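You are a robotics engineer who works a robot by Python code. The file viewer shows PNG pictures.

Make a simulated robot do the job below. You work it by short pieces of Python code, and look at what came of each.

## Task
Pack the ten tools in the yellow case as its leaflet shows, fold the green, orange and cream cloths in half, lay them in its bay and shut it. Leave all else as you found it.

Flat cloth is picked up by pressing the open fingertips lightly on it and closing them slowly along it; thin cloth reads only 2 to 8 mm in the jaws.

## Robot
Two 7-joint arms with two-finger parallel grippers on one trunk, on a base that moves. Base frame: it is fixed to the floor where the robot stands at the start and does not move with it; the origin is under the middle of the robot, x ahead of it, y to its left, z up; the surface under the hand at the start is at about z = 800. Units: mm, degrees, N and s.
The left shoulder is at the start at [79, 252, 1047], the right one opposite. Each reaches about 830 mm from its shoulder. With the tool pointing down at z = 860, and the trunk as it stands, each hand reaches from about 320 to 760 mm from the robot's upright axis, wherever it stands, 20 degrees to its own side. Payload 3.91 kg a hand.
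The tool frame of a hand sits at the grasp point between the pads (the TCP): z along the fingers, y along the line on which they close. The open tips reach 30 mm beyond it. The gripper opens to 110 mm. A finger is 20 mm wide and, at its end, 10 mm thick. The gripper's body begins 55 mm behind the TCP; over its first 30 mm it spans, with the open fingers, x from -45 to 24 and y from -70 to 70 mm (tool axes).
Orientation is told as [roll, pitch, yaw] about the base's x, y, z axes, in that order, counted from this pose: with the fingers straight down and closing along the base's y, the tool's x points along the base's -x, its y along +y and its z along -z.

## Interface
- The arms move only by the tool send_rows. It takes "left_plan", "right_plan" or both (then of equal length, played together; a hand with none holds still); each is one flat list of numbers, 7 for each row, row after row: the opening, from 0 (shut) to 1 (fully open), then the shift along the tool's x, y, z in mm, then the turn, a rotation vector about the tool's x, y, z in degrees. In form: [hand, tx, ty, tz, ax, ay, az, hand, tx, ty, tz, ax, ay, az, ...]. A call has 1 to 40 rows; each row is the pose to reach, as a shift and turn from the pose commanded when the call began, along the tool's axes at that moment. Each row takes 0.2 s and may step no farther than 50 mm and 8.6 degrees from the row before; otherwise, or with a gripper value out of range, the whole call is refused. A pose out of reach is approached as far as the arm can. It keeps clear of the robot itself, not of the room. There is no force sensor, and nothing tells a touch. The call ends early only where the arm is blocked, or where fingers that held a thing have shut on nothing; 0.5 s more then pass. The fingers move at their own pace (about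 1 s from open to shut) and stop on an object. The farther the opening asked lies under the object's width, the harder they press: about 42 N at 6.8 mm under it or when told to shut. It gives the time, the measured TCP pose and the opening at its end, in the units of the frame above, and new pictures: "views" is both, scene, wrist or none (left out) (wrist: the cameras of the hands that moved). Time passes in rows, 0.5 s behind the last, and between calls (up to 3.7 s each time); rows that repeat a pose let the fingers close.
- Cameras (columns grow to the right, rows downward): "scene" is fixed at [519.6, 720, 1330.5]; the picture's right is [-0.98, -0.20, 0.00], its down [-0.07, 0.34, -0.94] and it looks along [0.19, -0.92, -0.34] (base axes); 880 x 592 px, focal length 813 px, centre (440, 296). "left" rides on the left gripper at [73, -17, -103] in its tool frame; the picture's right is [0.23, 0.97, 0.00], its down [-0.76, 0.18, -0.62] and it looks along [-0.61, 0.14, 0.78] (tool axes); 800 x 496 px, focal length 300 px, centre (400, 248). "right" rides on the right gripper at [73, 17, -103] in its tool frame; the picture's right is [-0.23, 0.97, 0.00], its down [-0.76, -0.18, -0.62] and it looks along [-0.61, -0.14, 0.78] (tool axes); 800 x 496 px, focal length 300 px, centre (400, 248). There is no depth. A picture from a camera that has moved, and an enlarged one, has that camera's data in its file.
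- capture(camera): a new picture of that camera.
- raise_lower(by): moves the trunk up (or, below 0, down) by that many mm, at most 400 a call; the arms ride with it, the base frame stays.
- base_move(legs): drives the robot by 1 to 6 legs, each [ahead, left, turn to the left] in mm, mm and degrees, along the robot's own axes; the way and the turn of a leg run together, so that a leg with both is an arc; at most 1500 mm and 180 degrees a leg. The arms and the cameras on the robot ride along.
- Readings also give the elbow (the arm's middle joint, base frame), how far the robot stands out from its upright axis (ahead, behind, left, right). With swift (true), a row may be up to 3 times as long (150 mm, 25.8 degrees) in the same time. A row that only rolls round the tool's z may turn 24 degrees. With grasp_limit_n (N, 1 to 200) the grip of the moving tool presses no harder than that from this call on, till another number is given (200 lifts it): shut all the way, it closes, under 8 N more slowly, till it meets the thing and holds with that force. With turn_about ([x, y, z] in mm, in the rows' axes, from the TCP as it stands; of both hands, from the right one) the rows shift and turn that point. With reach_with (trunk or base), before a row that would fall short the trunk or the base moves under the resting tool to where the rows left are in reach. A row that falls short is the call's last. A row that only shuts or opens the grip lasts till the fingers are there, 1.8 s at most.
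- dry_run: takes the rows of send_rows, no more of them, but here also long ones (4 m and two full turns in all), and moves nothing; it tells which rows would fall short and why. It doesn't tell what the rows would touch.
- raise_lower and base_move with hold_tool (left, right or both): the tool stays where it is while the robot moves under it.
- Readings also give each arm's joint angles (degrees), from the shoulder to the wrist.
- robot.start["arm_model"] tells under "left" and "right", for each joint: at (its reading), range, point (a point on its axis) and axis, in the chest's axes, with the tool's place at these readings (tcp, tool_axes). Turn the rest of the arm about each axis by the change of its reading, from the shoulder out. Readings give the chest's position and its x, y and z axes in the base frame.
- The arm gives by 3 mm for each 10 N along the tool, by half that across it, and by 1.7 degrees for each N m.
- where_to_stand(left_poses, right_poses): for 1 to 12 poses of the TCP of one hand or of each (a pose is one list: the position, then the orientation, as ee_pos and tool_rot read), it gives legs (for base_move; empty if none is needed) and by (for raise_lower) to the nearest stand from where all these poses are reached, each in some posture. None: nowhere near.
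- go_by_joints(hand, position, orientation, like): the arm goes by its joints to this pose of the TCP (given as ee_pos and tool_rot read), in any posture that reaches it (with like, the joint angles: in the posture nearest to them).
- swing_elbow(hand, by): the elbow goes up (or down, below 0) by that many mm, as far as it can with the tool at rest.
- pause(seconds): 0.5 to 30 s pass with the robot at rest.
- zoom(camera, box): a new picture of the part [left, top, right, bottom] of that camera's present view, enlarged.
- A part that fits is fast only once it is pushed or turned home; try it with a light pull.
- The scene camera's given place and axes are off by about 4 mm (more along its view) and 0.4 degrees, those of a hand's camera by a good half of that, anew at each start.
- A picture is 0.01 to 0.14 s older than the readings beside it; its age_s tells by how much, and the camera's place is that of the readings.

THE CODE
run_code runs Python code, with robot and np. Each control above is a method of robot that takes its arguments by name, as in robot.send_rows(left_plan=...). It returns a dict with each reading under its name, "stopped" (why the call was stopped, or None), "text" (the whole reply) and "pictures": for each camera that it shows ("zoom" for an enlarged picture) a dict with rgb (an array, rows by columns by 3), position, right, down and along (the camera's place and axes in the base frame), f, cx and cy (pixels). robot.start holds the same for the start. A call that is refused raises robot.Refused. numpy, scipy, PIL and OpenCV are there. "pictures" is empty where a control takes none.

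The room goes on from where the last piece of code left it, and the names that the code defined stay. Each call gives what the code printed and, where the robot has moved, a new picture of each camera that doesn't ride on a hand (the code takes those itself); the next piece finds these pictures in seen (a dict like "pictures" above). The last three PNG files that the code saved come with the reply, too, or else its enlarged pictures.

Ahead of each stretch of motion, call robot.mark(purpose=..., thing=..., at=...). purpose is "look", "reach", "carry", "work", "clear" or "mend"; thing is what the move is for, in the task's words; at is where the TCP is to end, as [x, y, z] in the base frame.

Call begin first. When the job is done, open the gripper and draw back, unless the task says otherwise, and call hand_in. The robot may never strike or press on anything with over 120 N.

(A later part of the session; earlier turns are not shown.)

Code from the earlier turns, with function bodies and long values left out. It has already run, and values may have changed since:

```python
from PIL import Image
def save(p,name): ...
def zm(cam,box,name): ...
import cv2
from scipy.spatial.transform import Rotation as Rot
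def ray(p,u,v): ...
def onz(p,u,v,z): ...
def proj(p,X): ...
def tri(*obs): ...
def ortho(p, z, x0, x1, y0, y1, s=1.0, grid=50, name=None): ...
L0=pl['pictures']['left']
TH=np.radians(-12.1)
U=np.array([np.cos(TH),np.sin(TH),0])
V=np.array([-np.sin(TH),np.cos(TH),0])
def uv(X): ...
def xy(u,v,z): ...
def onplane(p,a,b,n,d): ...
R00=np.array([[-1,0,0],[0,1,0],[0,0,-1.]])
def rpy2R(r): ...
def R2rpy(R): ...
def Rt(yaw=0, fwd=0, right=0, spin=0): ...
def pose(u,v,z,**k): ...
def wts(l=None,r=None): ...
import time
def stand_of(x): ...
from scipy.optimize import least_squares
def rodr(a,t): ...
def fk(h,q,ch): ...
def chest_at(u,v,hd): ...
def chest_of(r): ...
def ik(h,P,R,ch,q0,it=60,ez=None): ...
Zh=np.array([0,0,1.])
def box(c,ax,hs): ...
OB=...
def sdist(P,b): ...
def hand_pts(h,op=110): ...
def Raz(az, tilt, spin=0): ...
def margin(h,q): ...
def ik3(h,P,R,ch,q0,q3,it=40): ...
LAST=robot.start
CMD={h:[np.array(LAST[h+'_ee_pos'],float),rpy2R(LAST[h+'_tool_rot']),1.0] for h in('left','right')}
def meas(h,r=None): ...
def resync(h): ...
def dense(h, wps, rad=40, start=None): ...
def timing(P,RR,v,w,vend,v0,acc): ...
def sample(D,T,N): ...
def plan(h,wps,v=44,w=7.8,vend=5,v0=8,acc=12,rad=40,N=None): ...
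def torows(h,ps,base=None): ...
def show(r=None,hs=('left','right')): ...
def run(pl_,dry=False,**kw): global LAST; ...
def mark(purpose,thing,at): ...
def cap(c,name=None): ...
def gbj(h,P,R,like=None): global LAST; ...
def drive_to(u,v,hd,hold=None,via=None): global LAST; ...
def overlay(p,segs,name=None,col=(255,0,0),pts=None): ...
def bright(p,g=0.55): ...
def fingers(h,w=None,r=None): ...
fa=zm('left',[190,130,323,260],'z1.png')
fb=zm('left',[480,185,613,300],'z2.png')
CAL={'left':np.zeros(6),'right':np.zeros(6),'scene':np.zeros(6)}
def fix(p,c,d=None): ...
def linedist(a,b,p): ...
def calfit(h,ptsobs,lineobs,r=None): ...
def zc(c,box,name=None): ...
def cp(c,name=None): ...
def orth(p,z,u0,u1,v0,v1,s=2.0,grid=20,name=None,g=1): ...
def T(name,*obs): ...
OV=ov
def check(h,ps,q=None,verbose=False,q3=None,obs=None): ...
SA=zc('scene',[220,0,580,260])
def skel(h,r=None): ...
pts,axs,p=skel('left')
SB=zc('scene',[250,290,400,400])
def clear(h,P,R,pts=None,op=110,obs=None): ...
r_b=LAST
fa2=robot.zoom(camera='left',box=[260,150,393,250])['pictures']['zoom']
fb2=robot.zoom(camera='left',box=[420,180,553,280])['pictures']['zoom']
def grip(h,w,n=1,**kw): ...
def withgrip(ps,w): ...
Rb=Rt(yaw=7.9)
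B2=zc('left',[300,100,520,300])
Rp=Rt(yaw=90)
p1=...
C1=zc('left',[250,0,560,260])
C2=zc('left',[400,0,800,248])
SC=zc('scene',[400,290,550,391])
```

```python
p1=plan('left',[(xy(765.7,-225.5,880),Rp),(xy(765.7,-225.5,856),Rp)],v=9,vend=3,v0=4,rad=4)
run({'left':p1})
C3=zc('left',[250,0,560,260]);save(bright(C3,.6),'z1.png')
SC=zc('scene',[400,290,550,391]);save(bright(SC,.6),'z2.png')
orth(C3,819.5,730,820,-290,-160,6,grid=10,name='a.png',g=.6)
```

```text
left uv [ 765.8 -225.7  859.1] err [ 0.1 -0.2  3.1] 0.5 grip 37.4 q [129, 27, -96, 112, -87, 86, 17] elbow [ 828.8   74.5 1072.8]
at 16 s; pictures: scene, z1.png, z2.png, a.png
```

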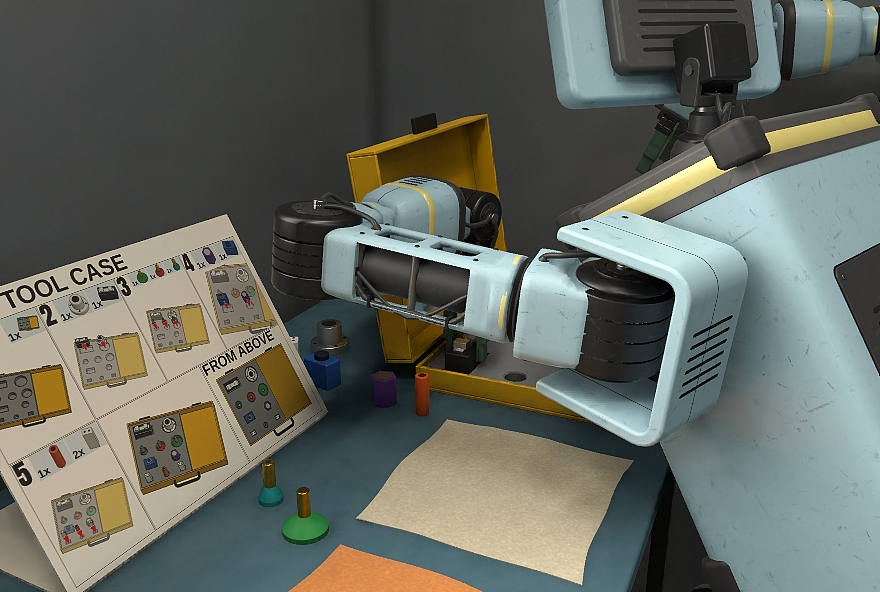

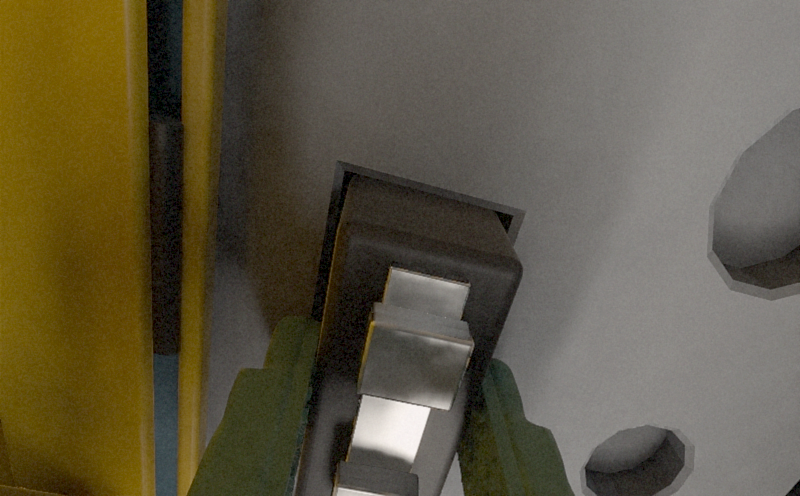

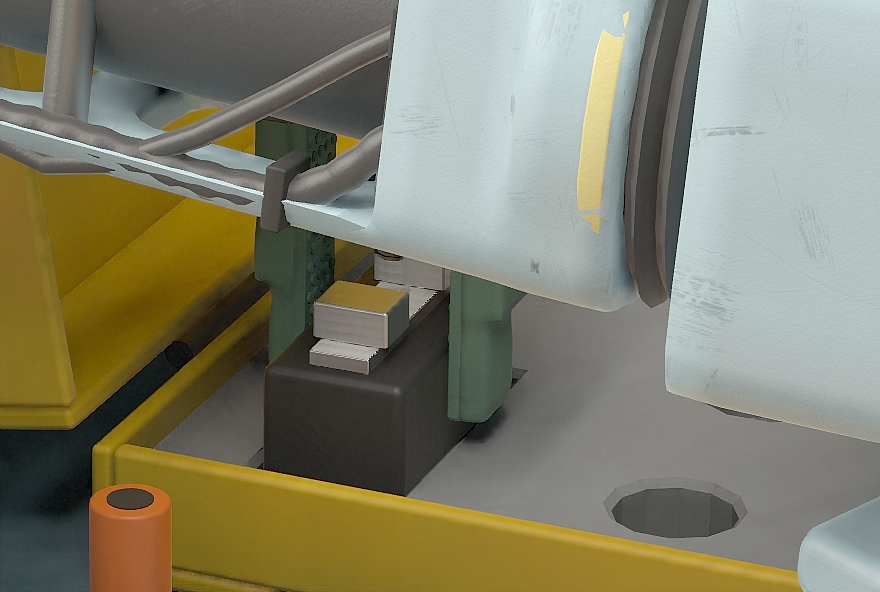

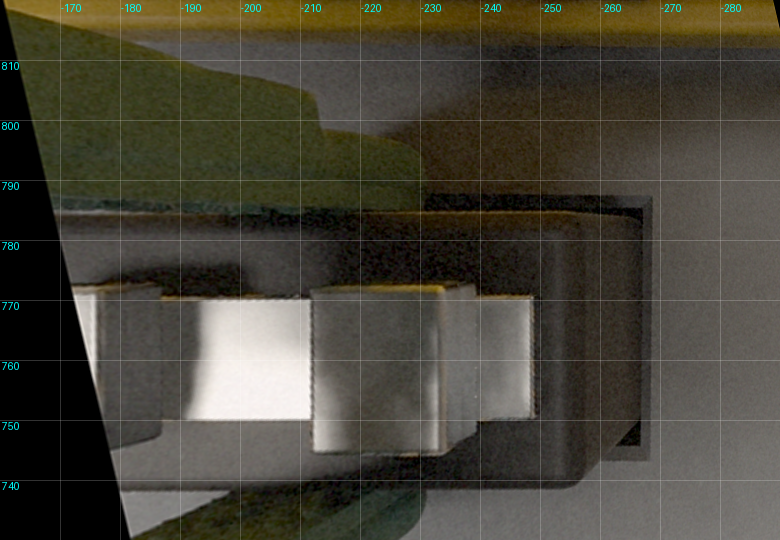

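```python
SD=zc('scene',[300,130,540,291]);rD=LAST
def fa_frame(pts,axs):
    a=pts[4]-pts[5];a/=np.linalg.norm(a);b=axs[5]-a*(axs[5]@a);b/=np.linalg.norm(b);return pts[5],a,b,np.cross(a,b)
def drawfa(p,pts,axs,secs,name):
    o,a,b,c=fa_frame(pts,axs);segs=[[o,o+a*300],[o-b*60,o+b*60]]
    for s,hb,hc in secs:
        t=np.linspace(0,2*np.pi,41);n=2/3.0
        segs.append(o+a*s+np.outer(np.sign(np.cos(t))*np.abs(np.cos(t))**n*hb,b)+np.outer(np.sign(np.sin(t))*np.abs(np.sin(t))**n*hc,c))
    overlay(bright(p,.75),segs,name,pts=[o+b*60])
ptsA,axsA=pts,axs
ptsA,axsA=fk('left',[149,40,-73,110,-57,113,-80],chest_of(LAST))[2:]
secs=[(50,56,56),(100,56,56),(150,50,50),(195,36,36)]
drawfa(SA,ptsA,axsA,secs,'a.png');drawfa(SD,*skel('left')[:2],secs,'b.png')
```

```text
at 16 s; pictures: a.png, b.png
```

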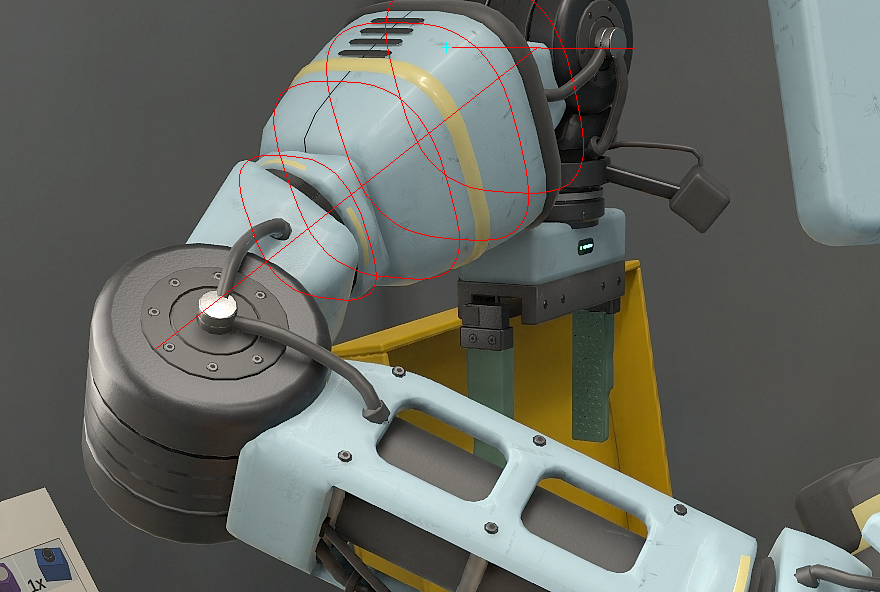

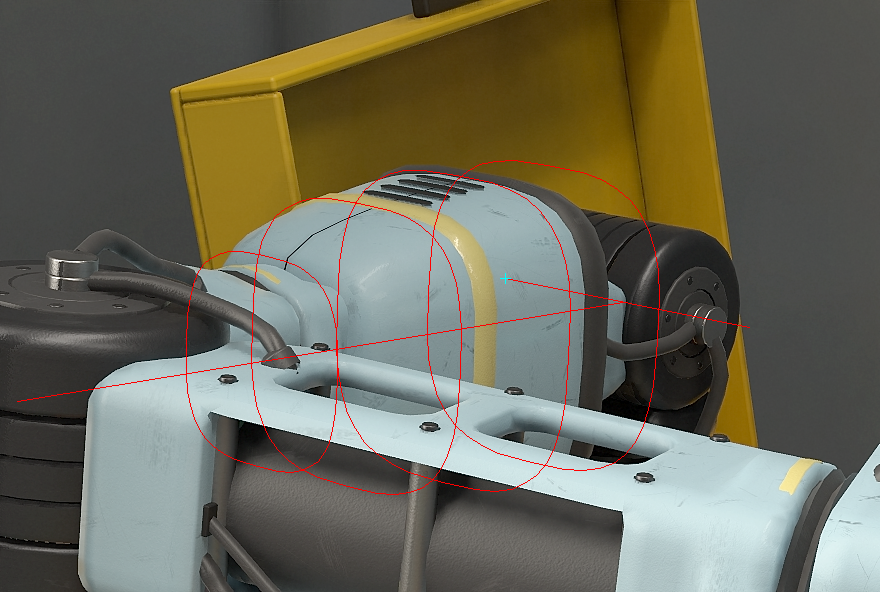

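```python
def boxpts(x0,x1,y0,y1,z0,z1,d=12):
    g=[np.linspace(a,b,max(2,int(np.ceil((b-a)/d))+1)) for a,b in((x0,x1),(y0,y1),(z0,z1))]
    G=np.stack(np.meshgrid(*g,indexing='ij'),-1).reshape(-1,3)
    k=((G[:,0]==x0)|(G[:,0]==x1)).astype(int)+((G[:,1]==y0)|(G[:,1]==y1))+((G[:,2]==z0)|(G[:,2]==z1));return G[k>=1]
def ring(r1,r2,n=28,e=1.):
    t=np.linspace(0,2*np.pi,n,endpoint=False);return np.sign(np.cos(t))*np.abs(np.cos(t))**e*r1,np.sign(np.sin(t))*np.abs(np.sin(t))**e*r2
def handcloud(h):
    sg=1 if h=='right' else -1
    c=[boxpts(-26,26,-70,70,-85,-55,14),boxpts(-26,26,-60,60,-112,-85,14),boxpts(-47,-26,-30,30,-115,-60,14),boxpts(62,102,sg*19-20,sg*19+20,-135,-92,14),boxpts(30,75,sg*10-10,sg*10+10,-150,-120,15)]
    for z in(-120,-135,-150):a,b=ring(36,36,14);c.append(np.c_[a,b,np.full(14,z)])
    return np.vstack(c)
HC={h:handcloud(h) for h in CMD}
FC=np.vstack([boxpts(-10,10,0,10,5,30,10),boxpts(-11,11,0,16,-40,5,12),boxpts(-13,13,0,22,-55,-40,12)])
FA=[]
for s,hb,hc in[(52,56,62),(65,58,64),(80,58,64),(95,58,64),(110,57,63),(125,55,60),(140,52,56),(155,48,52),(170,44,46),(190,38,40),(210,38,40),(235,40,42)]:
    a,b=ring(hb,hc,32,2/3);FA.append(np.c_[np.full(32,s),a,b])
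for y in(-48,-30,-10,10,30,48):
    a,b=ring(38,38,18) if abs(y)<40 else ring(34,34,18);FA.append(np.c_[a,np.full(18,y),b])
FA=np.vstack(FA+[np.array([[0,56,0],[0,-56,0]])])
def cloud(h,P,R,pts,axs,op,held=None):
    F=FC+[0,op/2,0];X=[HC[h],F,F*[1,-1,1]]
    if held is not None:X.append(held)
    X=P+np.vstack(X)@R.T
    if pts is None:return X,np.zeros(len(X))
    o,a,b,c=fa_frame(pts,axs);Y=o+FA@np.array([a,b,c])
    s=np.linspace(0,1,8)[:,None];Z=pts[3]+(pts[1]-pts[3])*s
    return np.vstack([X,Y,Z]),np.r_[np.zeros(len(X)+len(Y)),72,60,55,55,55,60,90,110]
def clr(h,q,ch,op,held=None,obs=None):
    P,R,pts,axs=fk(h,q,ch);X,r=cloud(h,P,R,pts,axs,op,held);d={}
    for k,b in (obs or OB).items():d[k]=float((sdist(X,b)-r).min())
    k=min(d,key=d.get);return round(d[k],1),k
def tb(u,v,hu,hv,zt,yaw=0,z0=797):
    a=np.radians(yaw);return box(xy(u,v,(z0+zt)/2),[U*np.cos(a)+V*np.sin(a),V*np.cos(a)-U*np.sin(a),Zh],[hu,hv,(zt-z0)/2])
OB.update({'blue':tb(953,-117,25,16,846,-15),'white1':tb(1013,-134,10,13,850),'red':tb(1064,-123,12,12,846),'hex':tb(844,-100,18,18,838),'orange':tb(781,-93,9,9,854)})
def check(h,ps,q=None,verbose=False,held=None,op=None,skip=(),quiet=False,ch=None):
    ch=ch or chest_of(LAST);q=np.array(LAST[h+'_joint angles']) if q is None else q;out=[];obs={k:b for k,b in OB.items() if k not in skip}
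    for i,(P,R,o) in enumerate(ps):
        q,e,pts=ik(h,P,R,ch,q)
        c=clr(h,q,ch,o*110 if op is None else op,held,obs);out.append((c,i,round(e,1),margin(h,q)))
        if verbose:print(i,uv(P),c,round(e,1),q.round().astype(int),uv(pts[3]))
    if quiet:return q,out
    print('rows',len(ps),'min clear',min(out)[:2],'max err',max(o[2] for o in out),'min margin',min(o[3] for o in out),'end q',q.round().astype(int).tolist(),'elbow',uv(pts[3]))
    return q
ch=chest_of(LAST);q0=np.array(LAST['left_joint angles']);print(clr('left',q0,ch,37))
res=[]
for az in (-60,-70,-80,-90,-100):
    for tilt in (10,15,20,25,30,35):
        for spin in (180,210,240,270):
            q,e,pts=ik3('left',xy(1008,-230,850),Raz(az,tilt,spin),ch,[130,40,-100,80,-70,60,20],-100)
            if e<1:res.append((clr('left',q,ch,60),az,tilt,spin,q.round().astype(int).tolist()))
res.sort(reverse=True)
for t in (10,15,20,25,30,35):print([r for r in res if r[2]==t][:2])
```

```text
(7.4, 'lidL')
[((11.2, 'lidback'), -100, 10, 270, [127, 22, -100, 59, -76, 77, 47]), ((11.2, 'lidback'), -100, 10, 240, [127, 22, -100, 59, -76, 77, 17])]
[((19.5, 'leaflet'), -100, 15, 270, [127, 25, -100, 61, -73, 73, 46]), ((19.5, 'leaflet'), -100, 15, 240, [127, 25, -100, 61, -73, 73, 16])]
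[((14.2, 'leaflet'), -80, 20, 210, [127, 30, -100, 70, -78, 64, 11]), ((14.2, 'leaflet'), -80, 20, 180, [127, 30, -100, 70, -78, 64, -19])]
[((11.9, 'leaflet'), -70, 25, 270, [127, 33, -100, 77, -83, 58, 85]), ((11.9, 'leaflet'), -70, 25, 240, [127, 33, -100, 77, -83, 58, 55])]
[((6.8, 'leaflet'), -70, 30, 270, [126, 36, -100, 80, -84, 52, 85]), ((6.8, 'leaflet'), -70, 30, 240, [126, 36, -100, 80, -84, 52, 55])]
[((4.8, 'leaflet'), -70, 35, 270, [125, 38, -100, 83, -85, 46, 86]), ((4.8, 'leaflet'), -70, 35, 240, [125, 38, -100, 83, -85, 46, 56])]
at 16 s; pictures: none, as the robot has not moved
```

```python
res=[]
for q3 in (-90,-100,-115,-130,-145):
  rr=[]
  for az in (-70,-80,-90,-100,-110,-120):
    for tilt in (12,16,20,24,28):
        q,e,pts=ik3('left',xy(1008,-230,850),Raz(az,tilt,210),ch,[130,40,-100,80,-70,60,20],q3)
        if e<1:rr.append((clr('left',q,ch,60),az,tilt,q.round().astype(int).tolist(),int(pts[3][2])))
  rr.sort(reverse=True);print(q3,rr[:3])
```

```text
-90 [((20.3, 'lidback'), -120, 12, [122, 21, -90, 53, -80, 84, -36], 1040), ((18.4, 'lidback'), -110, 12, [122, 22, -90, 57, -81, 82, -24], 1040), ((17.8, 'lidback'), -100, 12, [122, 24, -90, 60, -83, 80, -12], 1040)]
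-100 [((19.2, 'leaflet'), -90, 16, [127, 26, -100, 65, -75, 70, -2], 1061), ((19.0, 'leaflet'), -120, 16, [126, 21, -100, 53, -67, 78, -39], 1057), ((18.8, 'lidback'), -120, 12, [126, 20, -100, 53, -71, 80, -37], 1059)]
-115 [((22.4, 'lidback'), -120, 16, [132, 20, -115, 53, -54, 73, -42], 1085), ((21.3, 'lidback'), -110, 16, [133, 22, -115, 57, -56, 69, -30], 1088), ((19.2, 'lidback'), -100, 16, [134, 23, -115, 61, -59, 66, -18], 1092)]
-130 [((23.6, 'lidback'), -120, 20, [137, 17, -130, 52, -35, 67, -50], 1106), ((23.0, 'lidback'), -110, 20, [139, 19, -130, 58, -38, 62, -38], 1114), ((21.0, 'lidback'), -100, 20, [140, 21, -130, 62, -41, 57, -26], 1120)]
-145 [((21.6, 'lidback'), -110, 24, [143, 16, -145, 58, -17, 57, -49], 1135), ((21.5, 'leaflet'), -120, 24, [141, 14, -145, 52, -15, 65, -60], 1123), ((19.6, 'lidback'), -100, 24, [145, 17, -145, 64, -19, 51, -38], 1146)]
at 16 s; pictures: none, as the robot has not moved
```

```python
def toR(x):return Rt(yaw=0)@np.eye(3) if False else (Rot.from_euler('z',np.degrees(TH),degrees=True)*Rot.from_rotvec(np.radians([-x[1],-x[0],0]))*Rot.from_euler('z',x[2],degrees=True)).as_matrix()@R00
# node: u,v,z,fwd,right,yaw
def node(u,v,z,az=0,tilt=0,yaw=0):return np.array([u,v,z,tilt*np.cos(np.radians(az)),-tilt*np.sin(np.radians(az)),yaw],float)
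def nP(x):return xy(*x[:3]),toR(x[3:])
def band(h,keys,n,q0,op=60,held=None,want=28,skip=(),q3=None,iters=14,sm=0.35,ln=0.03,ch=None):
    ch=ch or chest_of(LAST);keys=np.array(keys,float);W=np.array([1,1,1,3,3,1.5])
    s=np.r_[0,np.cumsum(np.linalg.norm(np.diff(keys,axis=0)*W,axis=1))];t=np.linspace(0,s[-1],n)
    X=np.stack([np.interp(t,s,keys[:,k]) for k in range(6)],-1)
    obs={k:b for k,b in OB.items() if k not in skip and k!='wall'}
    G=[[k for k in obs if k.startswith('lid') or k=='tab'],[k for k in obs if k=='leaflet'],[k for k in obs if not(k.startswith('lid') or k in('tab','leaflet'))]]
    def ev(x,q,q3_):
        q,e,pts=ik3(h,*nP(x),ch,q,q3_,it=15);P,R,pts,axs=fk(h,q,ch);C,r=cloud(h,P,R,pts,axs,op,held)
        d=np.array([min([float((sdist(C,obs[k])-r).min()) for k in g]+[999]) for g in G])
        return np.r_[np.maximum(np.array([want,want,min(want,22)])-d,0),e*2,max(0,8-margin(h,q))],q,d
    D2=np.diff(np.eye(n),2,axis=0)*sm;D1=np.diff(np.eye(n),1,axis=0)*ln;A=np.kron(np.vstack([D2,D1]),np.diag(W))
    for it in range(iters):
        q=np.array(q0,float);Q=[]
        for x in X:q,e,_=ik(h,*nP(x),ch,q);Q.append(q)
        rows=[];rs=[];ds=[]
        for i in range(1,n-1):
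            q3_=Q[i][2] if q3 is None else q3
            r,q,d=ev(X[i],Q[i],q3_);ds.append(d)
            if r.max()<0.3:continue
            J=np.zeros((len(r),n*6))
            for k in range(6):
                x=X[i].copy();hh=2/W[k];x[k]+=hh;J[:,i*6+k]=(ev(x,q,q3_)[0]-r)/hh
            rows.append(J);rs.append(r)
        Jm=np.vstack(rows+[A])[:,6:-6];rm=np.concatenate(rs+[A@X.ravel()])
        lam=np.tile(W**2,n-2)*(0.03 if it<iters-5 else 0.2)
        dx=-np.linalg.solve(Jm.T@Jm+np.diag(lam),Jm.T@rm).reshape(-1,6);dx*=min(1,25/np.abs(dx*W).max());X[1:-1]+=dx
    return X
def wp(X,op=None):return [(*nP(x),op) for x in X]
t0=time.time()
g_fl=node(1008,-230,850,-95,16,85)
print(np.abs(nP(g_fl)[1]-Raz(-95,16,180)).max())
keys=[node(757,-225,905,0,0,90),node(720,-180,950,0,0,90),node(740,-50,1020,-60,10,90),node(900,-40,1050,-60,16,100),node(1010,-100,1020,-95,16,100),node(1015,-180,950,-95,16,85),node(1008,-226,895,-95,16,85)]
X=band('left',keys,17,q0,op=62,iters=25);print(X.round(),time.time()-t0)
```

```text
5.551115123125783e-17
[[ 7.570e+02 -2.250e+02  9.050e+02  0.000e+00  0.000e+00  9.000e+01]
 [ 7.540e+02 -1.930e+02  9.320e+02  2.000e+00  2.000e+00  9.300e+01]
 [ 7.560e+02 -1.620e+02  9.580e+02  4.000e+00  4.000e+00  9.400e+01]
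 [ 7.630e+02 -1.340e+02  9.820e+02  6.000e+00  6.000e+00  9.500e+01]
 [ 7.760e+02 -1.080e+02  1.003e+03  7.000e+00  8.000e+00  9.500e+01]
 [ 7.930e+02 -8.700e+01  1.022e+03  7.000e+00  9.000e+00  9.400e+01]
 [ 8.140e+02 -7.100e+01  1.037e+03  7.000e+00  1.100e+01  9.400e+01]
 [ 8.390e+02 -6.100e+01  1.048e+03  6.000e+00  1.200e+01  9.300e+01]
 [ 8.670e+02 -5.800e+01  1.053e+03  5.000e+00  1.200e+01  9.200e+01]
 [ 8.950e+02 -6.100e+01  1.053e+03  3.000e+00  1.300e+01  9.000e+01]
 [ 9.230e+02 -7.000e+01  1.047e+03  1.000e+00  1.300e+01  8.900e+01]
 [ 9.490e+02 -8.400e+01  1.035e+03 -0.000e+00  1.300e+01  8.600e+01]
 [ 9.720e+02 -1.050e+02  1.017e+03 -2.000e+00  1.300e+01  8.400e+01]
 [ 9.920e+02 -1.300e+02  9.920e+02 -3.000e+00  1.300e+01  8.200e+01]
 [ 1.003e+03 -1.610e+02  9.630e+02 -3.000e+00  1.300e+01  8.300e+01]
 [ 1.006e+03 -1.940e+02  9.310e+02 -2.000e+00  1.400e+01  8.400e+01]
 [ 1.008e+03 -2.260e+02  8.950e+02 -1.000e+00  1.600e+01  8.500e+01]] 3.653900384902954
at 16 s; pictures: none, as the robot has not moved
```

```python
np.set_printoptions(suppress=True,linewidth=160)
CMD['left'][2]=52/110
p1=plan('left',[(xy(764,-225,890),Rp,52)]+wp(X[1:],62),v=40,rad=15)
q=check('left',p1,verbose=True)
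p2=[(*nP(g_fl+[0,0,dz,0,0,0]),62/110) for dz in(30,15,0)]
check('left',p2,q=q,verbose=True)
print(run({'left':p1+p2},dry=True))
CMD['left'][2]=0
```

```text
0 [ 765.  -225.3  870. ] (9.9, 'lidL') 0.0 [130  27 -95 112 -85  86  17] [ 827.7   76.3 1078.4]
1 [ 762.6 -220.4  895. ] (18.1, 'lidL') 0.0 [132  28 -93 114 -83  88  18] [ 826.2   82.3 1091.7]
2 [ 755.7 -198.7  924.3] (24.3, 'lidL') 0.0 [135  32 -91 119 -81  89  21] [ 822.4  106.5 1107.8]
3 [ 755.5 -169.7  951.4] (29.3, 'lidL') 0.0 [138  38 -88 124 -79  90  23] [ 815.   141.3 1119.8]
4 [ 762.  -139.5  976.6] (27.3, 'lidL') 0.0 [141  44 -86 127 -77  92  21] [ 803.5  179.2 1126.2]
5 [ 774.9 -110.9 1001.1] (38.6, 'lidL') 0.0 [143  51 -83 128 -75  93  16] [ 789.1  214.8 1127.6]
6 [ 795.7  -85.6 1023.6] (40.7, 'lidT') 0.0 [144  56 -81 125 -73  95   9] [ 775.1  242.9 1125. ]
7 [ 825.6  -66.9 1041.8] (22.9, 'lidL') 0.0 [144  59 -80 120 -72  96   0] [ 766.7  257.9 1121.4]
8 [ 863.   -58.8 1051.9] (30.5, 'lidL') 0.0 [143  59 -80 111 -72  97  -9] [ 768.4  256.3 1119.1]
9 [ 902.4  -63.1 1051.3] (30.7, 'lidL') 0.0 [141  56 -81 101 -73  98 -18] [ 778.7  240.  1117.8]
10 [ 937.7  -77.7 1040.6] (23.9, 'lidback') 0.0 [139  51 -82  92 -74  98 -26] [ 792.3  214.5 1115.3]
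11 [ 965.7  -98.9 1022. ] (26.7, 'leaflet') 0.0 [137  46 -83  83 -75  97 -32] [ 805.   185.7 1110.2]
12 [ 986.6 -123.4  998.6] (25.5, 'leaflet') 0.0 [134  41 -84  76 -76  95 -37] [ 815.   156.9 1102.2]
13 [ 999.4 -150.8  972.8] (23.2, 'lidback') 0.0 [132  36 -85  71 -77  92 -39] [ 822.   129.7 1092.6]
14 [1004.8 -179.3  945.5] (26.8, 'leaflet') 0.0 [129  32 -86  68 -79  88 -38] [ 826.2  106.9 1081.2]
15 [1006.7 -203.5  920.5] (24.7, 'leaflet') 0.0 [127  29 -86  66 -80  85 -37] [ 828.3   89.6 1069.5]
16 [1007.6 -218.7  903.3] (21.4, 'lidback') 0.0 [125  28 -87  64 -81  82 -37] [ 828.9   78.9 1060.6]
17 [1008. -226.  895.] (19.5, 'lidback') 0.0 [125  27 -87  63 -81  81 -36] [ 829.1   73.5 1056.2]
rows 18 min clear ((9.9, 'lidL'), 0) max err 0.0 min margin 16 end q [125, 27, -87, 63, -81, 81, -36] elbow [ 829.1   73.5 1056.2]
0 [1008. -230.  880.] (20.1, 'lidback') 0.0 [123  26 -87  63 -82  80 -37] [ 829.1   70.1 1049. ]
1 [1008. -230.  865.] (17.4, 'leaflet') 0.0 [122  26 -88  63 -82  78 -37] [ 829.1   70.4 1041.8]
2 [1008. -230.  850.] (12.9, 'leaflet') 0.0 [121  26 -88  63 -83  77 -37] [ 828.9   70.3 1034.5]
rows 3 min clear ((12.9, 'leaflet'), 2) max err 0.0 min margin 35 end q [121, 26, -88, 63, -83, 77, -37] elbow [ 828.9   70.3 1034.5]
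every row is in reach
at 16 s; pictures: scene
```

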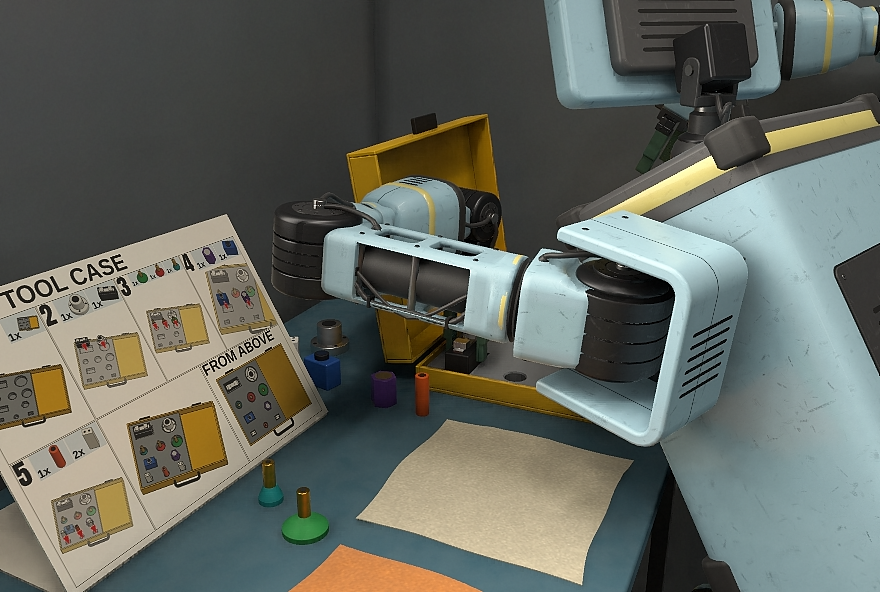

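```python
mark('clear','the black block',xy(764,-225,890))
grip('left',52,views='none') if False else grip('left',52)
mark('reach','the flange',xy(1008,-230,850))
p1=plan('left',[(xy(763,-225,890),Rp,52)]+wp(X[1:12],62),v=42,rad=15,vend=14)
check('left',p1)
run({'left':p1})
L4=cp('left','l1.png')
overlay(bright(L4,.7),OV,'l1.png')
```

```text
left uv [ 765.7 -225.3  855.8] err [ 0.1  0.2 -0.2] 0.22 grip 52.6 q [128, 27, -96, 112, -87, 85, 18] elbow [ 828.5   75.3 1071. ]
rows 12 min clear ((9.9, 'lidL'), 0) max err 0.0 min margin 16 end q [139, 49, -82, 88, -74, 98, -28] elbow [ 797.6  204.2 1113.9]
left uv [ 949.2  -83.6 1035.1] err [ 0.1  0.7 -0.2] 0.24 grip 62.6 q [138, 49, -83, 88, -74, 98, -28] elbow [ 796.8  204.8 1114.9]
at 19 s; pictures: scene, l1.png
```

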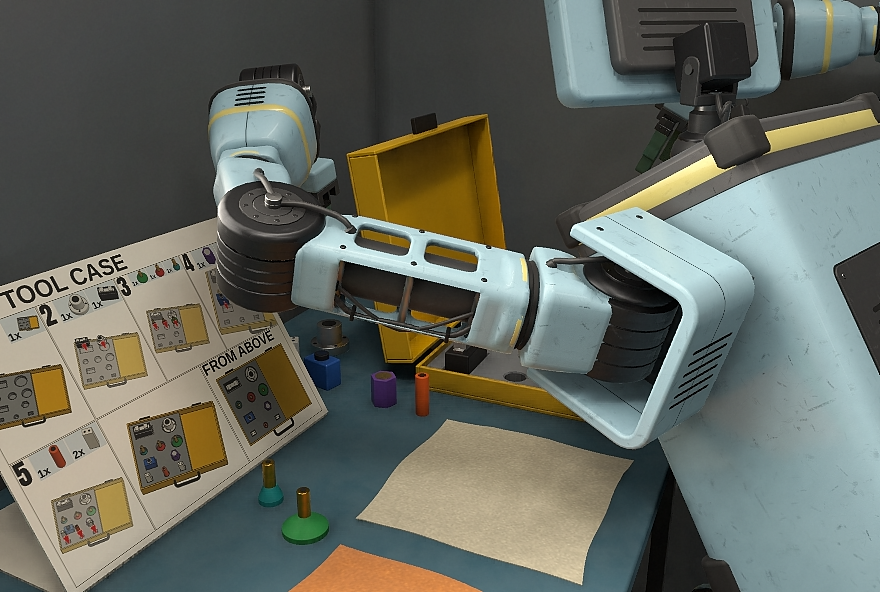

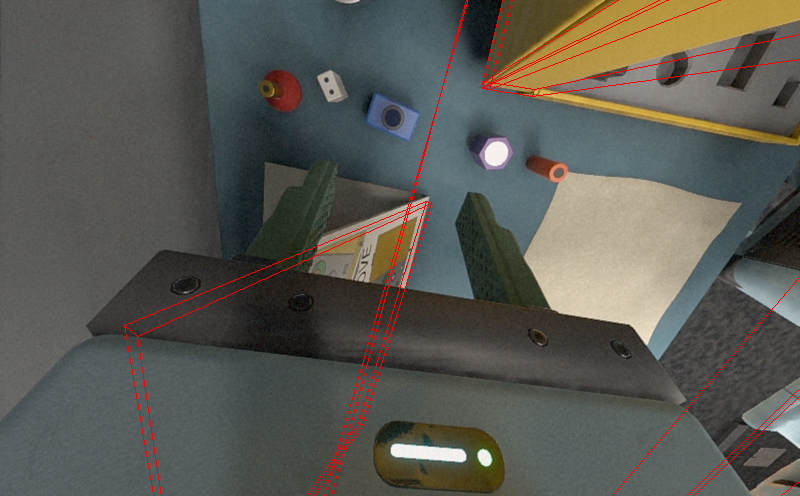

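```python
G1=zc('left',[240,0,440,160]);G2=zc('left',[440,100,600,210])
orth(G1,849,990,1040,-160,-110,8,grid=10,g=.7).save('a.png')
orth(G1,836,915,990,-155,-80,8,grid=10,g=.7).save('b.png')
print('red top',uv(onz(G1,*proj(G1,onz(L4,267,89,845)),845)), 'hex',uv(onz(L4,496,153,837)),'orange',uv(onz(L4,559,173,853)))
print('lid corner',uv(onz(L4,484,86,828)),'leaflet corner',uv(onz(L4,429,197,800.5)))
g_fl=node(1008,-230,850,-99,14.5,81)
hov=g_fl+[0,4,45,0,0,0]
p1=plan('left',wp(X[12:15],62)+[(*nP((X[15]+hov)/2+[0,3,4,0,0,0]),62),(*nP(hov),62)],v=32,rad=15,v0=10)
q=check('left',p1);check('left',[(*nP(g_fl),62/110)],q=q)
```

```text
red top [1065.2 -123.5  845. ] hex [ 843.3 -101.   837. ] orange [780.  -93.4 853. ]
lid corner [ 869.7 -158.   828. ] leaflet corner [895.1 -36.1 800.5]
rows 9 min clear ((18.7, 'lidback'), 8) max err 0.0 min margin 18 end q [125, 25, -87, 61, -81, 83, -41] elbow [ 829.    66.1 1058.6]
rows 1 min clear ((16.3, 'leaflet'), 0) max err 0.0 min margin 36 end q [121, 25, -88, 61, -82, 79, -42] elbow [ 828.8   62.9 1036.8]
at 19 s; pictures: a.png, b.png
```

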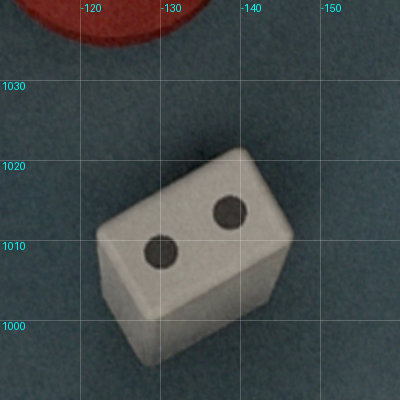

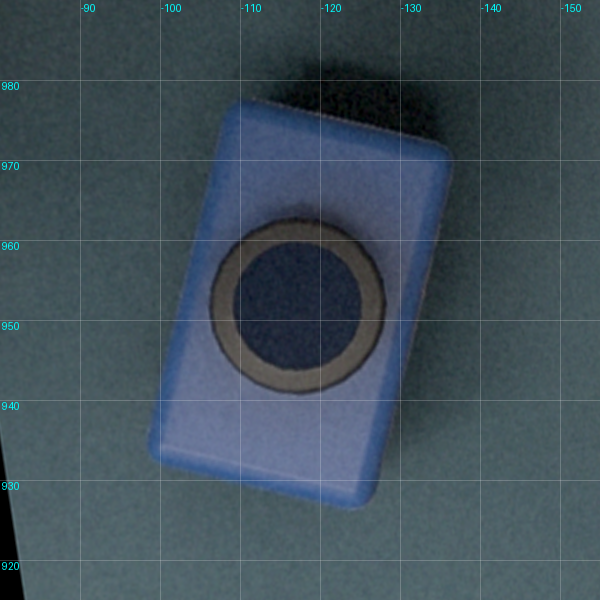

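```python
run({'left':p1})
L5=cp('left','l1.png');save(bright(L5,.7),'l1.png')
F1=zc('left',[300,20,520,220]);save(bright(F1,.7),'z1.png')
```

```text
left uv [1008.1 -226.1  895.5] err [ 0.1 -0.1  0.5] 0.29 grip 62.6 q [124, 26, -86, 61, -82, 84, -40] elbow [ 829.6   66.4 1056. ]
at 22 s; pictures: scene, l1.png, z1.png
```

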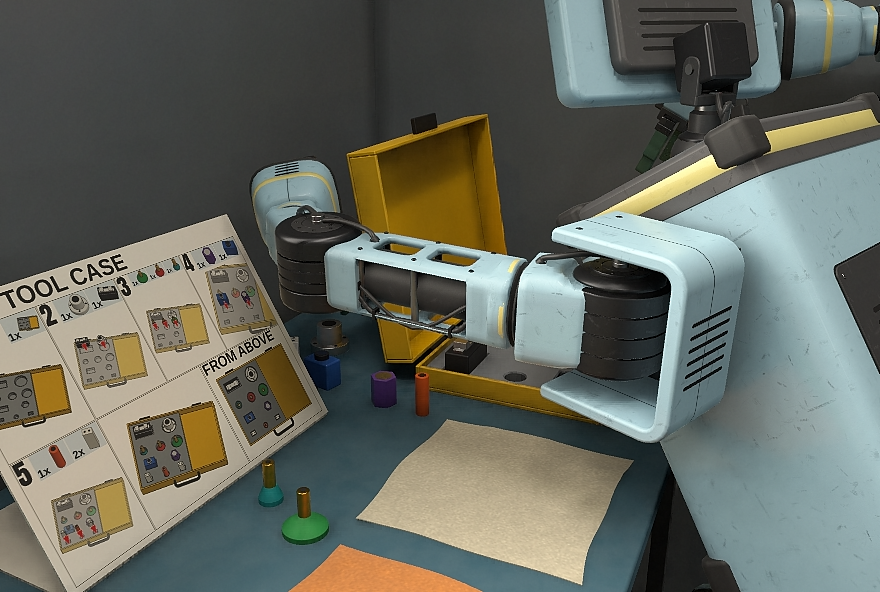

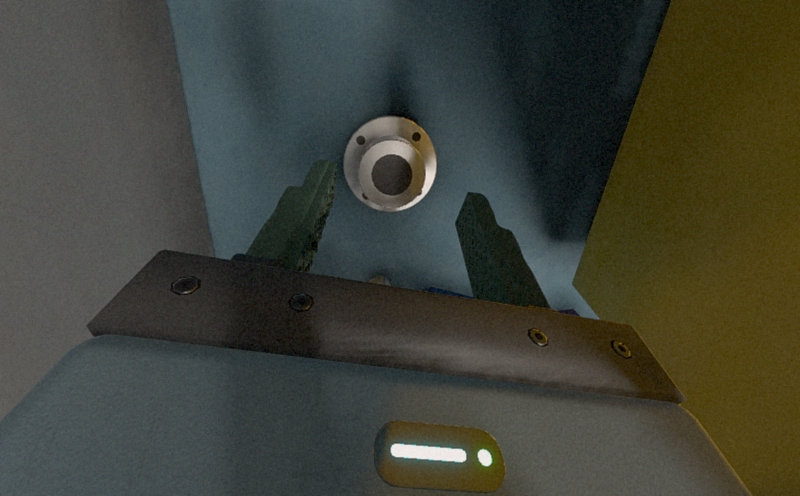

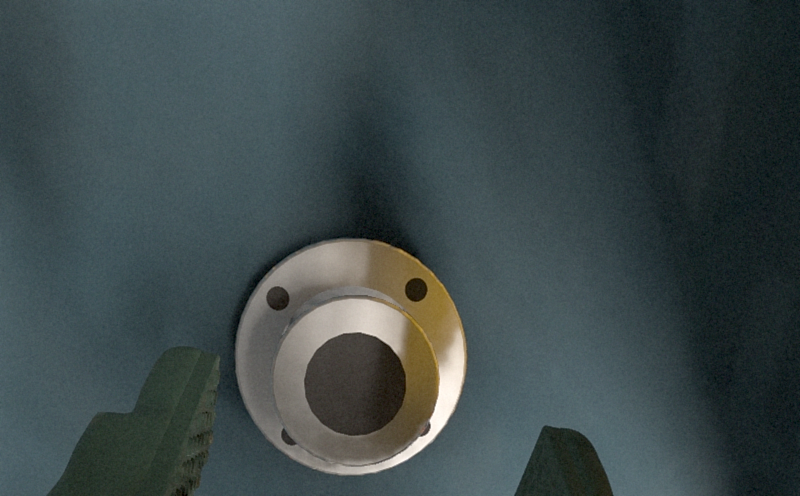

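```python
def circ(p,px,z):
    Q=np.array([uv_(onz(p,a,b,z)) for a,b in px])[:,:2]
    A=np.c_[2*Q,np.ones(len(Q))];s=np.linalg.lstsq(A,(Q**2).sum(1),rcond=None)[0];r=np.sqrt(s[2]+s[0]**2+s[1]**2)
    return s[:2].round(2),round(2*r,2),round(float(np.abs(np.linalg.norm(Q-s[:2],axis=1)-r).max()),2)
def uv_(X):return np.array([X@U,X@V,X[2]])
def edgecirc(p,c,D,z,arcs=((0,360),),win=2.0,pol=0,n=72,name=None,it=3):
    # refine a circle on plane z from image edges
    im=cv2.GaussianBlur(p['rgb'].astype(np.float32),(0,0),1.2);c=np.array(c,float);r=D/2
    ang=np.radians(np.concatenate([np.arange(a,b,360/n) for a,b in arcs]))
    for k in range(it):
        rs=r+np.linspace(-win,win,61);dirs=np.c_[np.cos(ang),np.sin(ang)]
        Q=c+dirs[:,None,:]*rs[None,:,None];P=Q[...,:1]*U+Q[...,1:]*V+np.array([0,0,z]);q=(proj(p,P)-0.5).astype(np.float32)
        S=cv2.remap(im,q[...,0],q[...,1],cv2.INTER_LINEAR);G=S[:,4:]-S[:,:-4]
        g=np.linalg.norm(G,axis=-1) if pol==0 else pol*G.mean(-1)
        E=c+dirs*rs[2:-2][g.argmax(1)][:,None]
        s=least_squares(lambda x:np.linalg.norm(E-x[:2],axis=1)-x[2],np.r_[c,r],loss='cauchy',f_scale=.25);c,r=s.x[:2],s.x[2];win=max(win*.6,.8)
    if name:
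        t=np.linspace(0,2*np.pi,73);overlay(bright(p,.7),[[xy(c[0]+r*np.cos(a),c[1]+r*np.sin(a),z) for a in t]],name)
    return c.round(2),round(2*r,2),round(float(np.median(np.abs(s.fun))),2)
for z in (837,840,843):
    c,D,_=circ(F1,[(304,383),(355,332),(406,384),(355,435)],z);print('hole',z,edgecirc(F1,c,D,z))
    c,D,_=circ(F1,[(274,380),(356,295),(439,382),(356,465)],z);print('hub',z,edgecirc(F1,c,D,z,win=1.2))
for z in (806,809,812):
    c,D,_=circ(F1,[(236,350),(350,238),(467,356),(352,474)],z);print('plate',z,edgecirc(F1,c,D,z))
c=onz(SB,462,179,840);print('scene dims',[np.linalg.norm(c-SB['position']).round()],(530-396)/SB['f']*((c-SB['position'])@SB['along']),(572-362)/SB['f']*((c-SB['position'])@SB['along']))
n_=np.array(SB['position'])-c;n_[2]=0;n_/=np.linalg.norm(n_)
print([uv(onplane(SB,*q,n_,c@n_+o)) for q,o in[((462,179),0),((467,311),29.3),((467,350),29.3)]])
```

```text
hole 837 (array([1009.64, -237.14]), np.float64(23.57), 0.05)
hub 837 (array([1009.54, -236.81]), np.float64(38.45), 0.1)
hole 840 (array([1009.78, -237.71]), np.float64(23.17), 0.04)
hub 840 (array([1009.66, -237.4 ]), np.float64(37.79), 0.1)
hole 843 (array([1009.91, -238.29]), np.float64(22.75), 0.05)
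hub 843 (array([1009.77, -237.98]), np.float64(37.1), 0.1)
plate 806 (array([1009.62, -236.9 ]), np.float64(62.04), 0.09)
plate 809 (array([1009.74, -237.38]), np.float64(61.16), 0.09)
plate 812 (array([1009.86, -237.87]), np.float64(60.25), 0.08)
scene dims [np.float64(1324.0)] 40.14376638062677 62.91187268605688
[array([1008.3, -230.4,  840. ]), array([ 993.2, -205.3,  809.7]), array([ 993.7, -205. ,  797.1])]
at 22 s; pictures: none, as the robot has not moved
```

```python
SE=zc('scene',[290,270,400,370]);print(SE['f'])
I=overlay(bright(SE,.6),fingers('left')+[[xy(1009.7+r*np.cos(a),-237.4+r*np.sin(a),z) for a in np.linspace(0,6.3,40)] for r,z in((18.9,840),(30.6,809),(30.6,797))],'z1.png')
save(bright(SE,.6),'z2.png')
```

```text
4814.5
at 22 s; pictures: z1.png, z2.png
```

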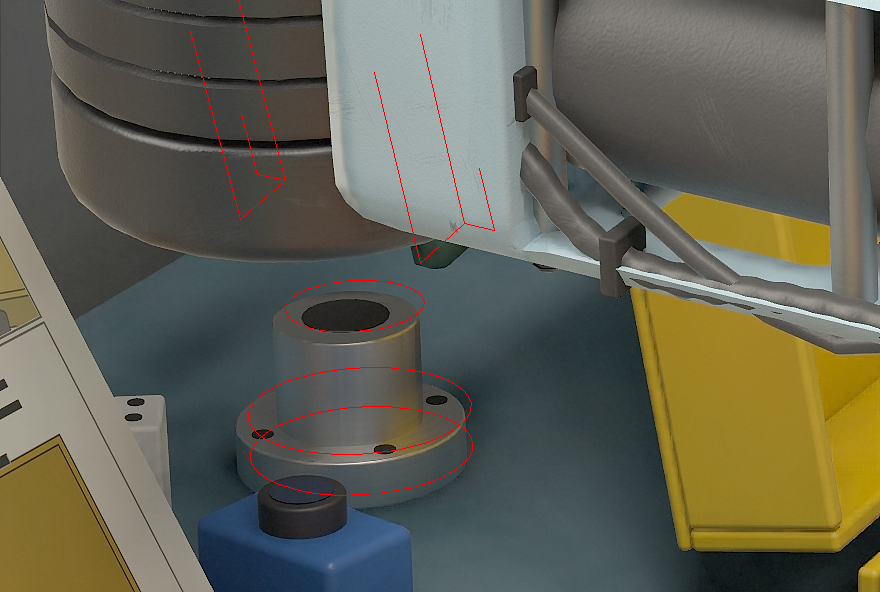

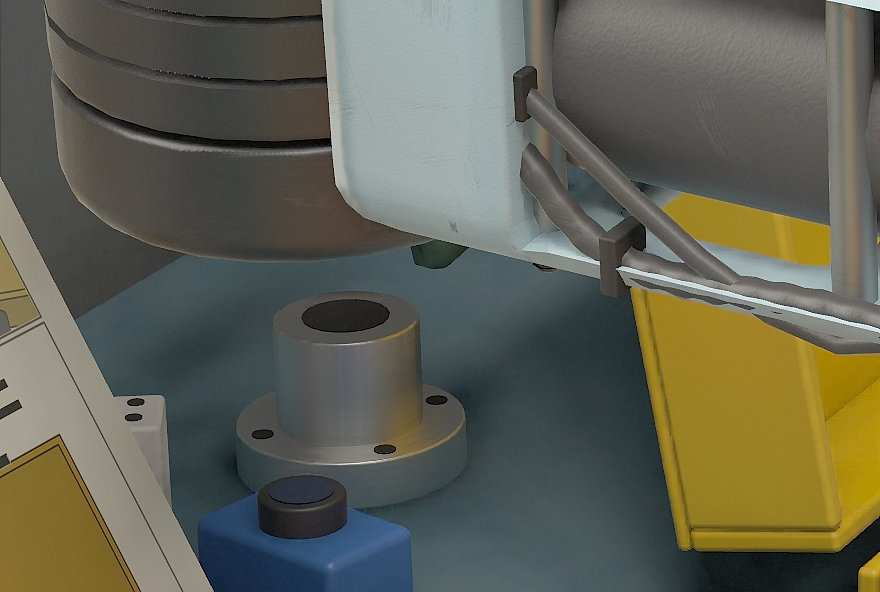

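```python
for i,p in enumerate((fa2,fb2)):
    q=bright(p,.5)['rgb'];c=[(400,30,520,290),(200,30,360,290)][i]
    Image.fromarray(q).crop(c).resize(((c[2]-c[0])*4,(c[3]-c[1])*4),Image.BICUBIC).save(f'z{i+1}.png')
for z in (834,837,840):
    c,D,_=circ(SE,[(302,315),(346,299),(390,315),(346,332)],z);print('scene hole',z,edgecirc(SE,c,D,z,win=1.5))
```

```text
scene hole 834 (array([1016.11, -242.84]), np.float64(24.56), 0.13)
scene hole 837 (array([1012.11, -236.45]), np.float64(24.41), 0.15)
scene hole 840 (array([1008.14, -230.07]), np.float64(24.16), 0.13)
at 22 s; pictures: z1.png, z2.png
```

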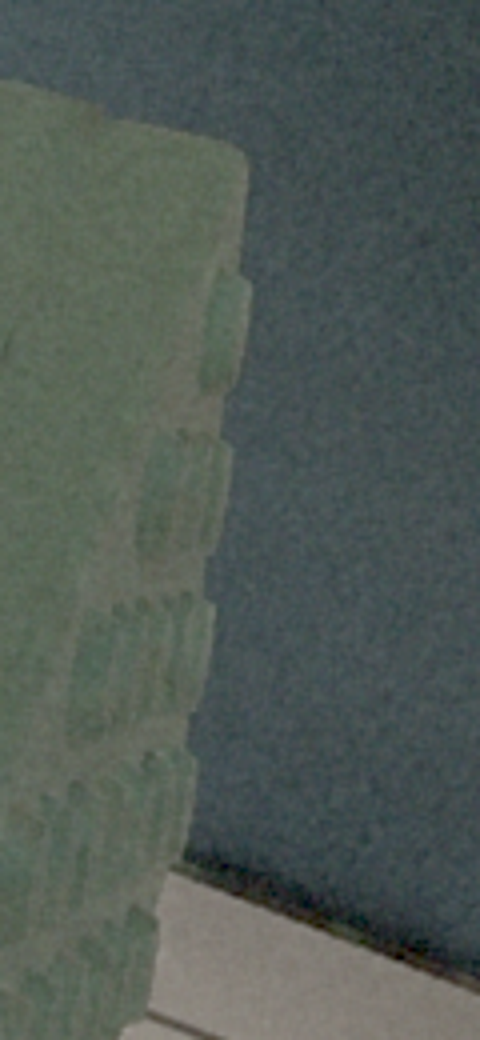

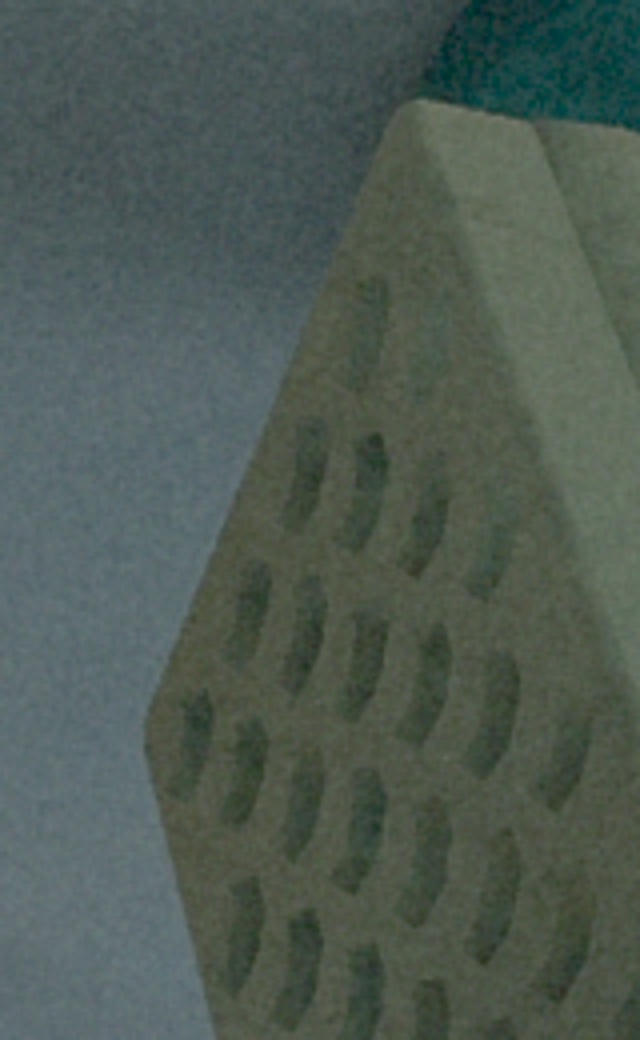

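```python
def intool(p,r,h='left'):
    P,R=meas(h,r);return np.r_[R.T@(p['position']-P),R.T@p['right'],R.T@p['down'],R.T@p['along']]
ms=np.array([intool(fa2,r_b),intool(L0,robot.start),intool(robot.capture(camera='left')['pictures']['left'],LAST)]);print(ms.round(3));m=ms.mean(0)
def tp(p):return dict(position=m[:3],right=m[3:6],down=m[6:9],along=m[9:],f=p['f'],cx=p['cx'],cy=p['cy'])
obs=[(fa,10,-1,55.1,(507,83)),(fa,-10,-1,55.1,(506,229)),(fb,10,1,55.1,(253,69)),(fb,-10,1,55.1,(183,201)),(fa2,10,-1,30.4,(462.5,67.5)),(fb2,10,1,30.4,(302.5,53.7)),(fb2,-10,1,30.4,(235.2,213.7))]
def res(x):
    o=[]
    for p,xx,s,w,q in obs:o+=list((proj(fix(tp(p),'left',x[:6]),np.array([xx*(1+x[7]/10),s*(w+x[6]),30]))-q)/1.5)
    return np.r_[o,x[:3]/2,x[3:6]/.2,(x[6]-.5)/.4,x[7]/.3]
s=least_squares(res,np.zeros(8));print(s.x.round(2),s.fun.round(1));CAL_old=CAL['left'].copy()
```

```text
[[  73.546  -17.564 -102.359    0.229    0.973   -0.001   -0.761    0.178   -0.624   -0.607    0.143    0.781]
 [  73.141  -17.31  -102.265    0.228    0.974   -0.001   -0.761    0.178   -0.624   -0.607    0.143    0.782]
 [  73.296  -16.599 -102.543    0.228    0.974    0.002   -0.761    0.179   -0.624   -0.607    0.141    0.782]]
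[-0.3   2.22  0.61 -0.09  0.04  0.16  0.96 -0.18] [-0.6 -0.1  0.9 -0.4  0.5 -0.4  0.1  0.2  0.2 -0.2 -0.9  0.4 -0.   0.4 -0.2  1.1  0.3 -0.5  0.2  0.8  1.1 -0.6]
at 22 s; pictures: none, as the robot has not moved
```

```python
CAL['left']=s.x[:6].copy()
F1=zc('left',[300,20,520,220])
c,D,_=circ(F1,[(304,383),(355,332),(406,384),(355,435)],835.5);cF,D,_=edgecirc(F1,c,D,835.5);print(cF,D)
def padtarget(c,zc_,R,ztcp):
    a=R[:,2];k=(zc_-ztcp)/a[2];return xy(c[0],c[1],zc_)-a*k
Rf=nP(g_fl)[1];Pf=padtarget(cF,828,Rf,849);print(uv(Pf))
p1=plan('left',[(Pf+[0,0,22]-Rf[:,2]*3,Rf,58),(Pf,Rf,56)],v=16,vend=3,v0=5,rad=10)
check('left',p1)
run({'left':withgrip(p1+[p1[-1]],0)})
F2=zc('left',[300,80,520,280]);save(bright(F2,.7),'z1.png');rF=LAST
```

```text
[1009.86 -237.08] 24.07
[1010.7 -231.7  849. ]
rows 4 min clear ((16.7, 'leaflet'), 3) max err 0.0 min margin 32 end q [120, 24, -87, 60, -84, 79, -42] elbow [ 828.7   59.  1033.3]
left uv [1010.6 -231.9  849.4] err [-0.2 -0.2  0.4] 0.14 grip 38.5 q [120, 24, -87, 60, -84, 80, -42] elbow [ 828.8   59.1 1033. ]
at 24 s; pictures: scene, z1.png
```

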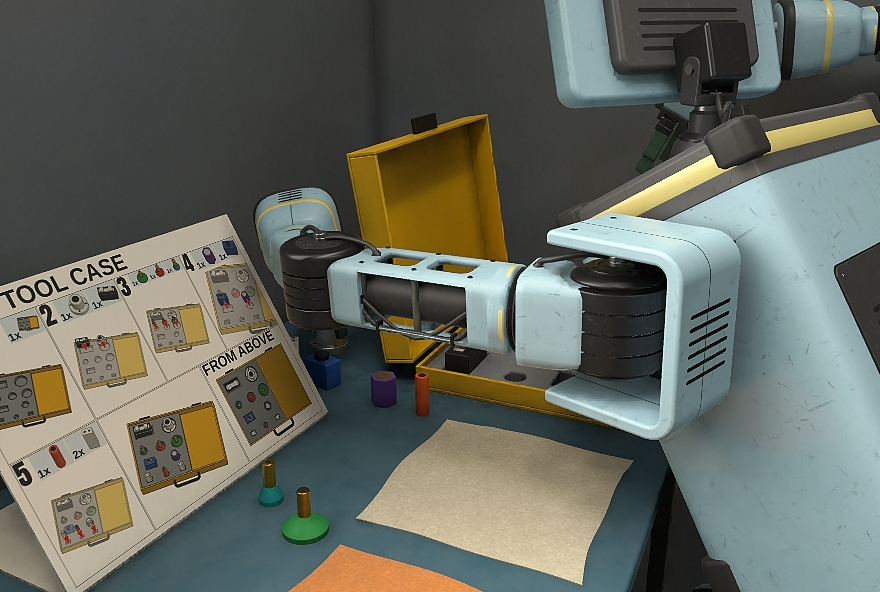

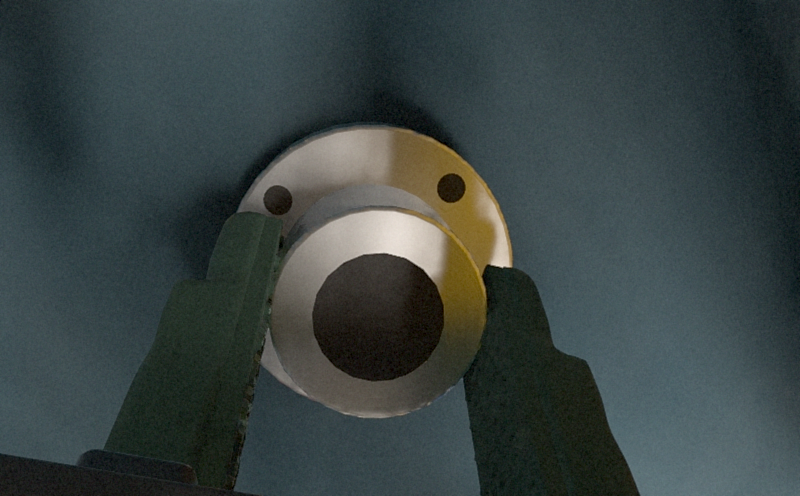

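```python
for z in (833,836,839,842):
    c,D,_=circ(F1,[(304,383),(355,332),(406,384),(355,435)],z);a=edgecirc(F1,c,D,z)
    c,D,_=circ(F2,[(313,316),(378,253),(444,316),(378,381)],z);b=edgecirc(F2,c,D,z)
    c,D,_=circ(F2,[(270,312),(378,207),(487,312),(378,418)],z);b2=edgecirc(F2,c,D,z,win=1)
    print(z,a,b,b2)
for z in (803,806,809,812):
    c,D,_=circ(F1,[(236,350),(350,238),(467,356),(352,474)],z);a=edgecirc(F1,c,D,z)
    c,D,_=circ(F2,[(240,205),(370,124),(512,255),(290,385)],z);print('plate',z,a,edgecirc(F2,c,D,z,arcs=[(190,330)],win=1))
```

```text
833 (array([1009.74, -236.59]), np.float64(24.4), 0.06) (array([1009.32, -236.42]), np.float64(24.74), 0.05) (array([1009.32, -236.2 ]), np.float64(40.19), 0.11)
836 (array([1009.88, -237.17]), np.float64(24.02), 0.05) (array([1009.57, -237.33]), np.float64(24.21), 0.05) (array([1009.55, -237.1 ]), np.float64(39.29), 0.1)
839 (array([1010.02, -237.75]), np.float64(23.59), 0.04) (array([1009.82, -238.23]), np.float64(23.65), 0.04) (array([1009.82, -238.01]), np.float64(38.4), 0.12)
842 (array([1010.15, -238.32]), np.float64(23.22), 0.06) (array([1010.06, -239.14]), np.float64(23.08), 0.03) (array([1010.06, -238.94]), np.float64(37.5), 0.1)
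plate 803 (array([1009.76, -236.7 ]), np.float64(63.62), 0.07) (array([1008.73, -238.04]), np.float64(61.12), 0.19)
plate 806 (array([1009.86, -237.18]), np.float64(62.73), 0.1) (array([1008.98, -238.69]), np.float64(60.13), 0.18)
plate 809 (array([1010.  , -237.67]), np.float64(61.83), 0.08) (array([1009.13, -239.58]), np.float64(58.71), 0.17)
plate 812 (array([1010.11, -238.16]), np.float64(60.92), 0.09) (array([1009.34, -240.17]), np.float64(57.72), 0.18)
at 24 s; pictures: none, as the robot has not moved
```

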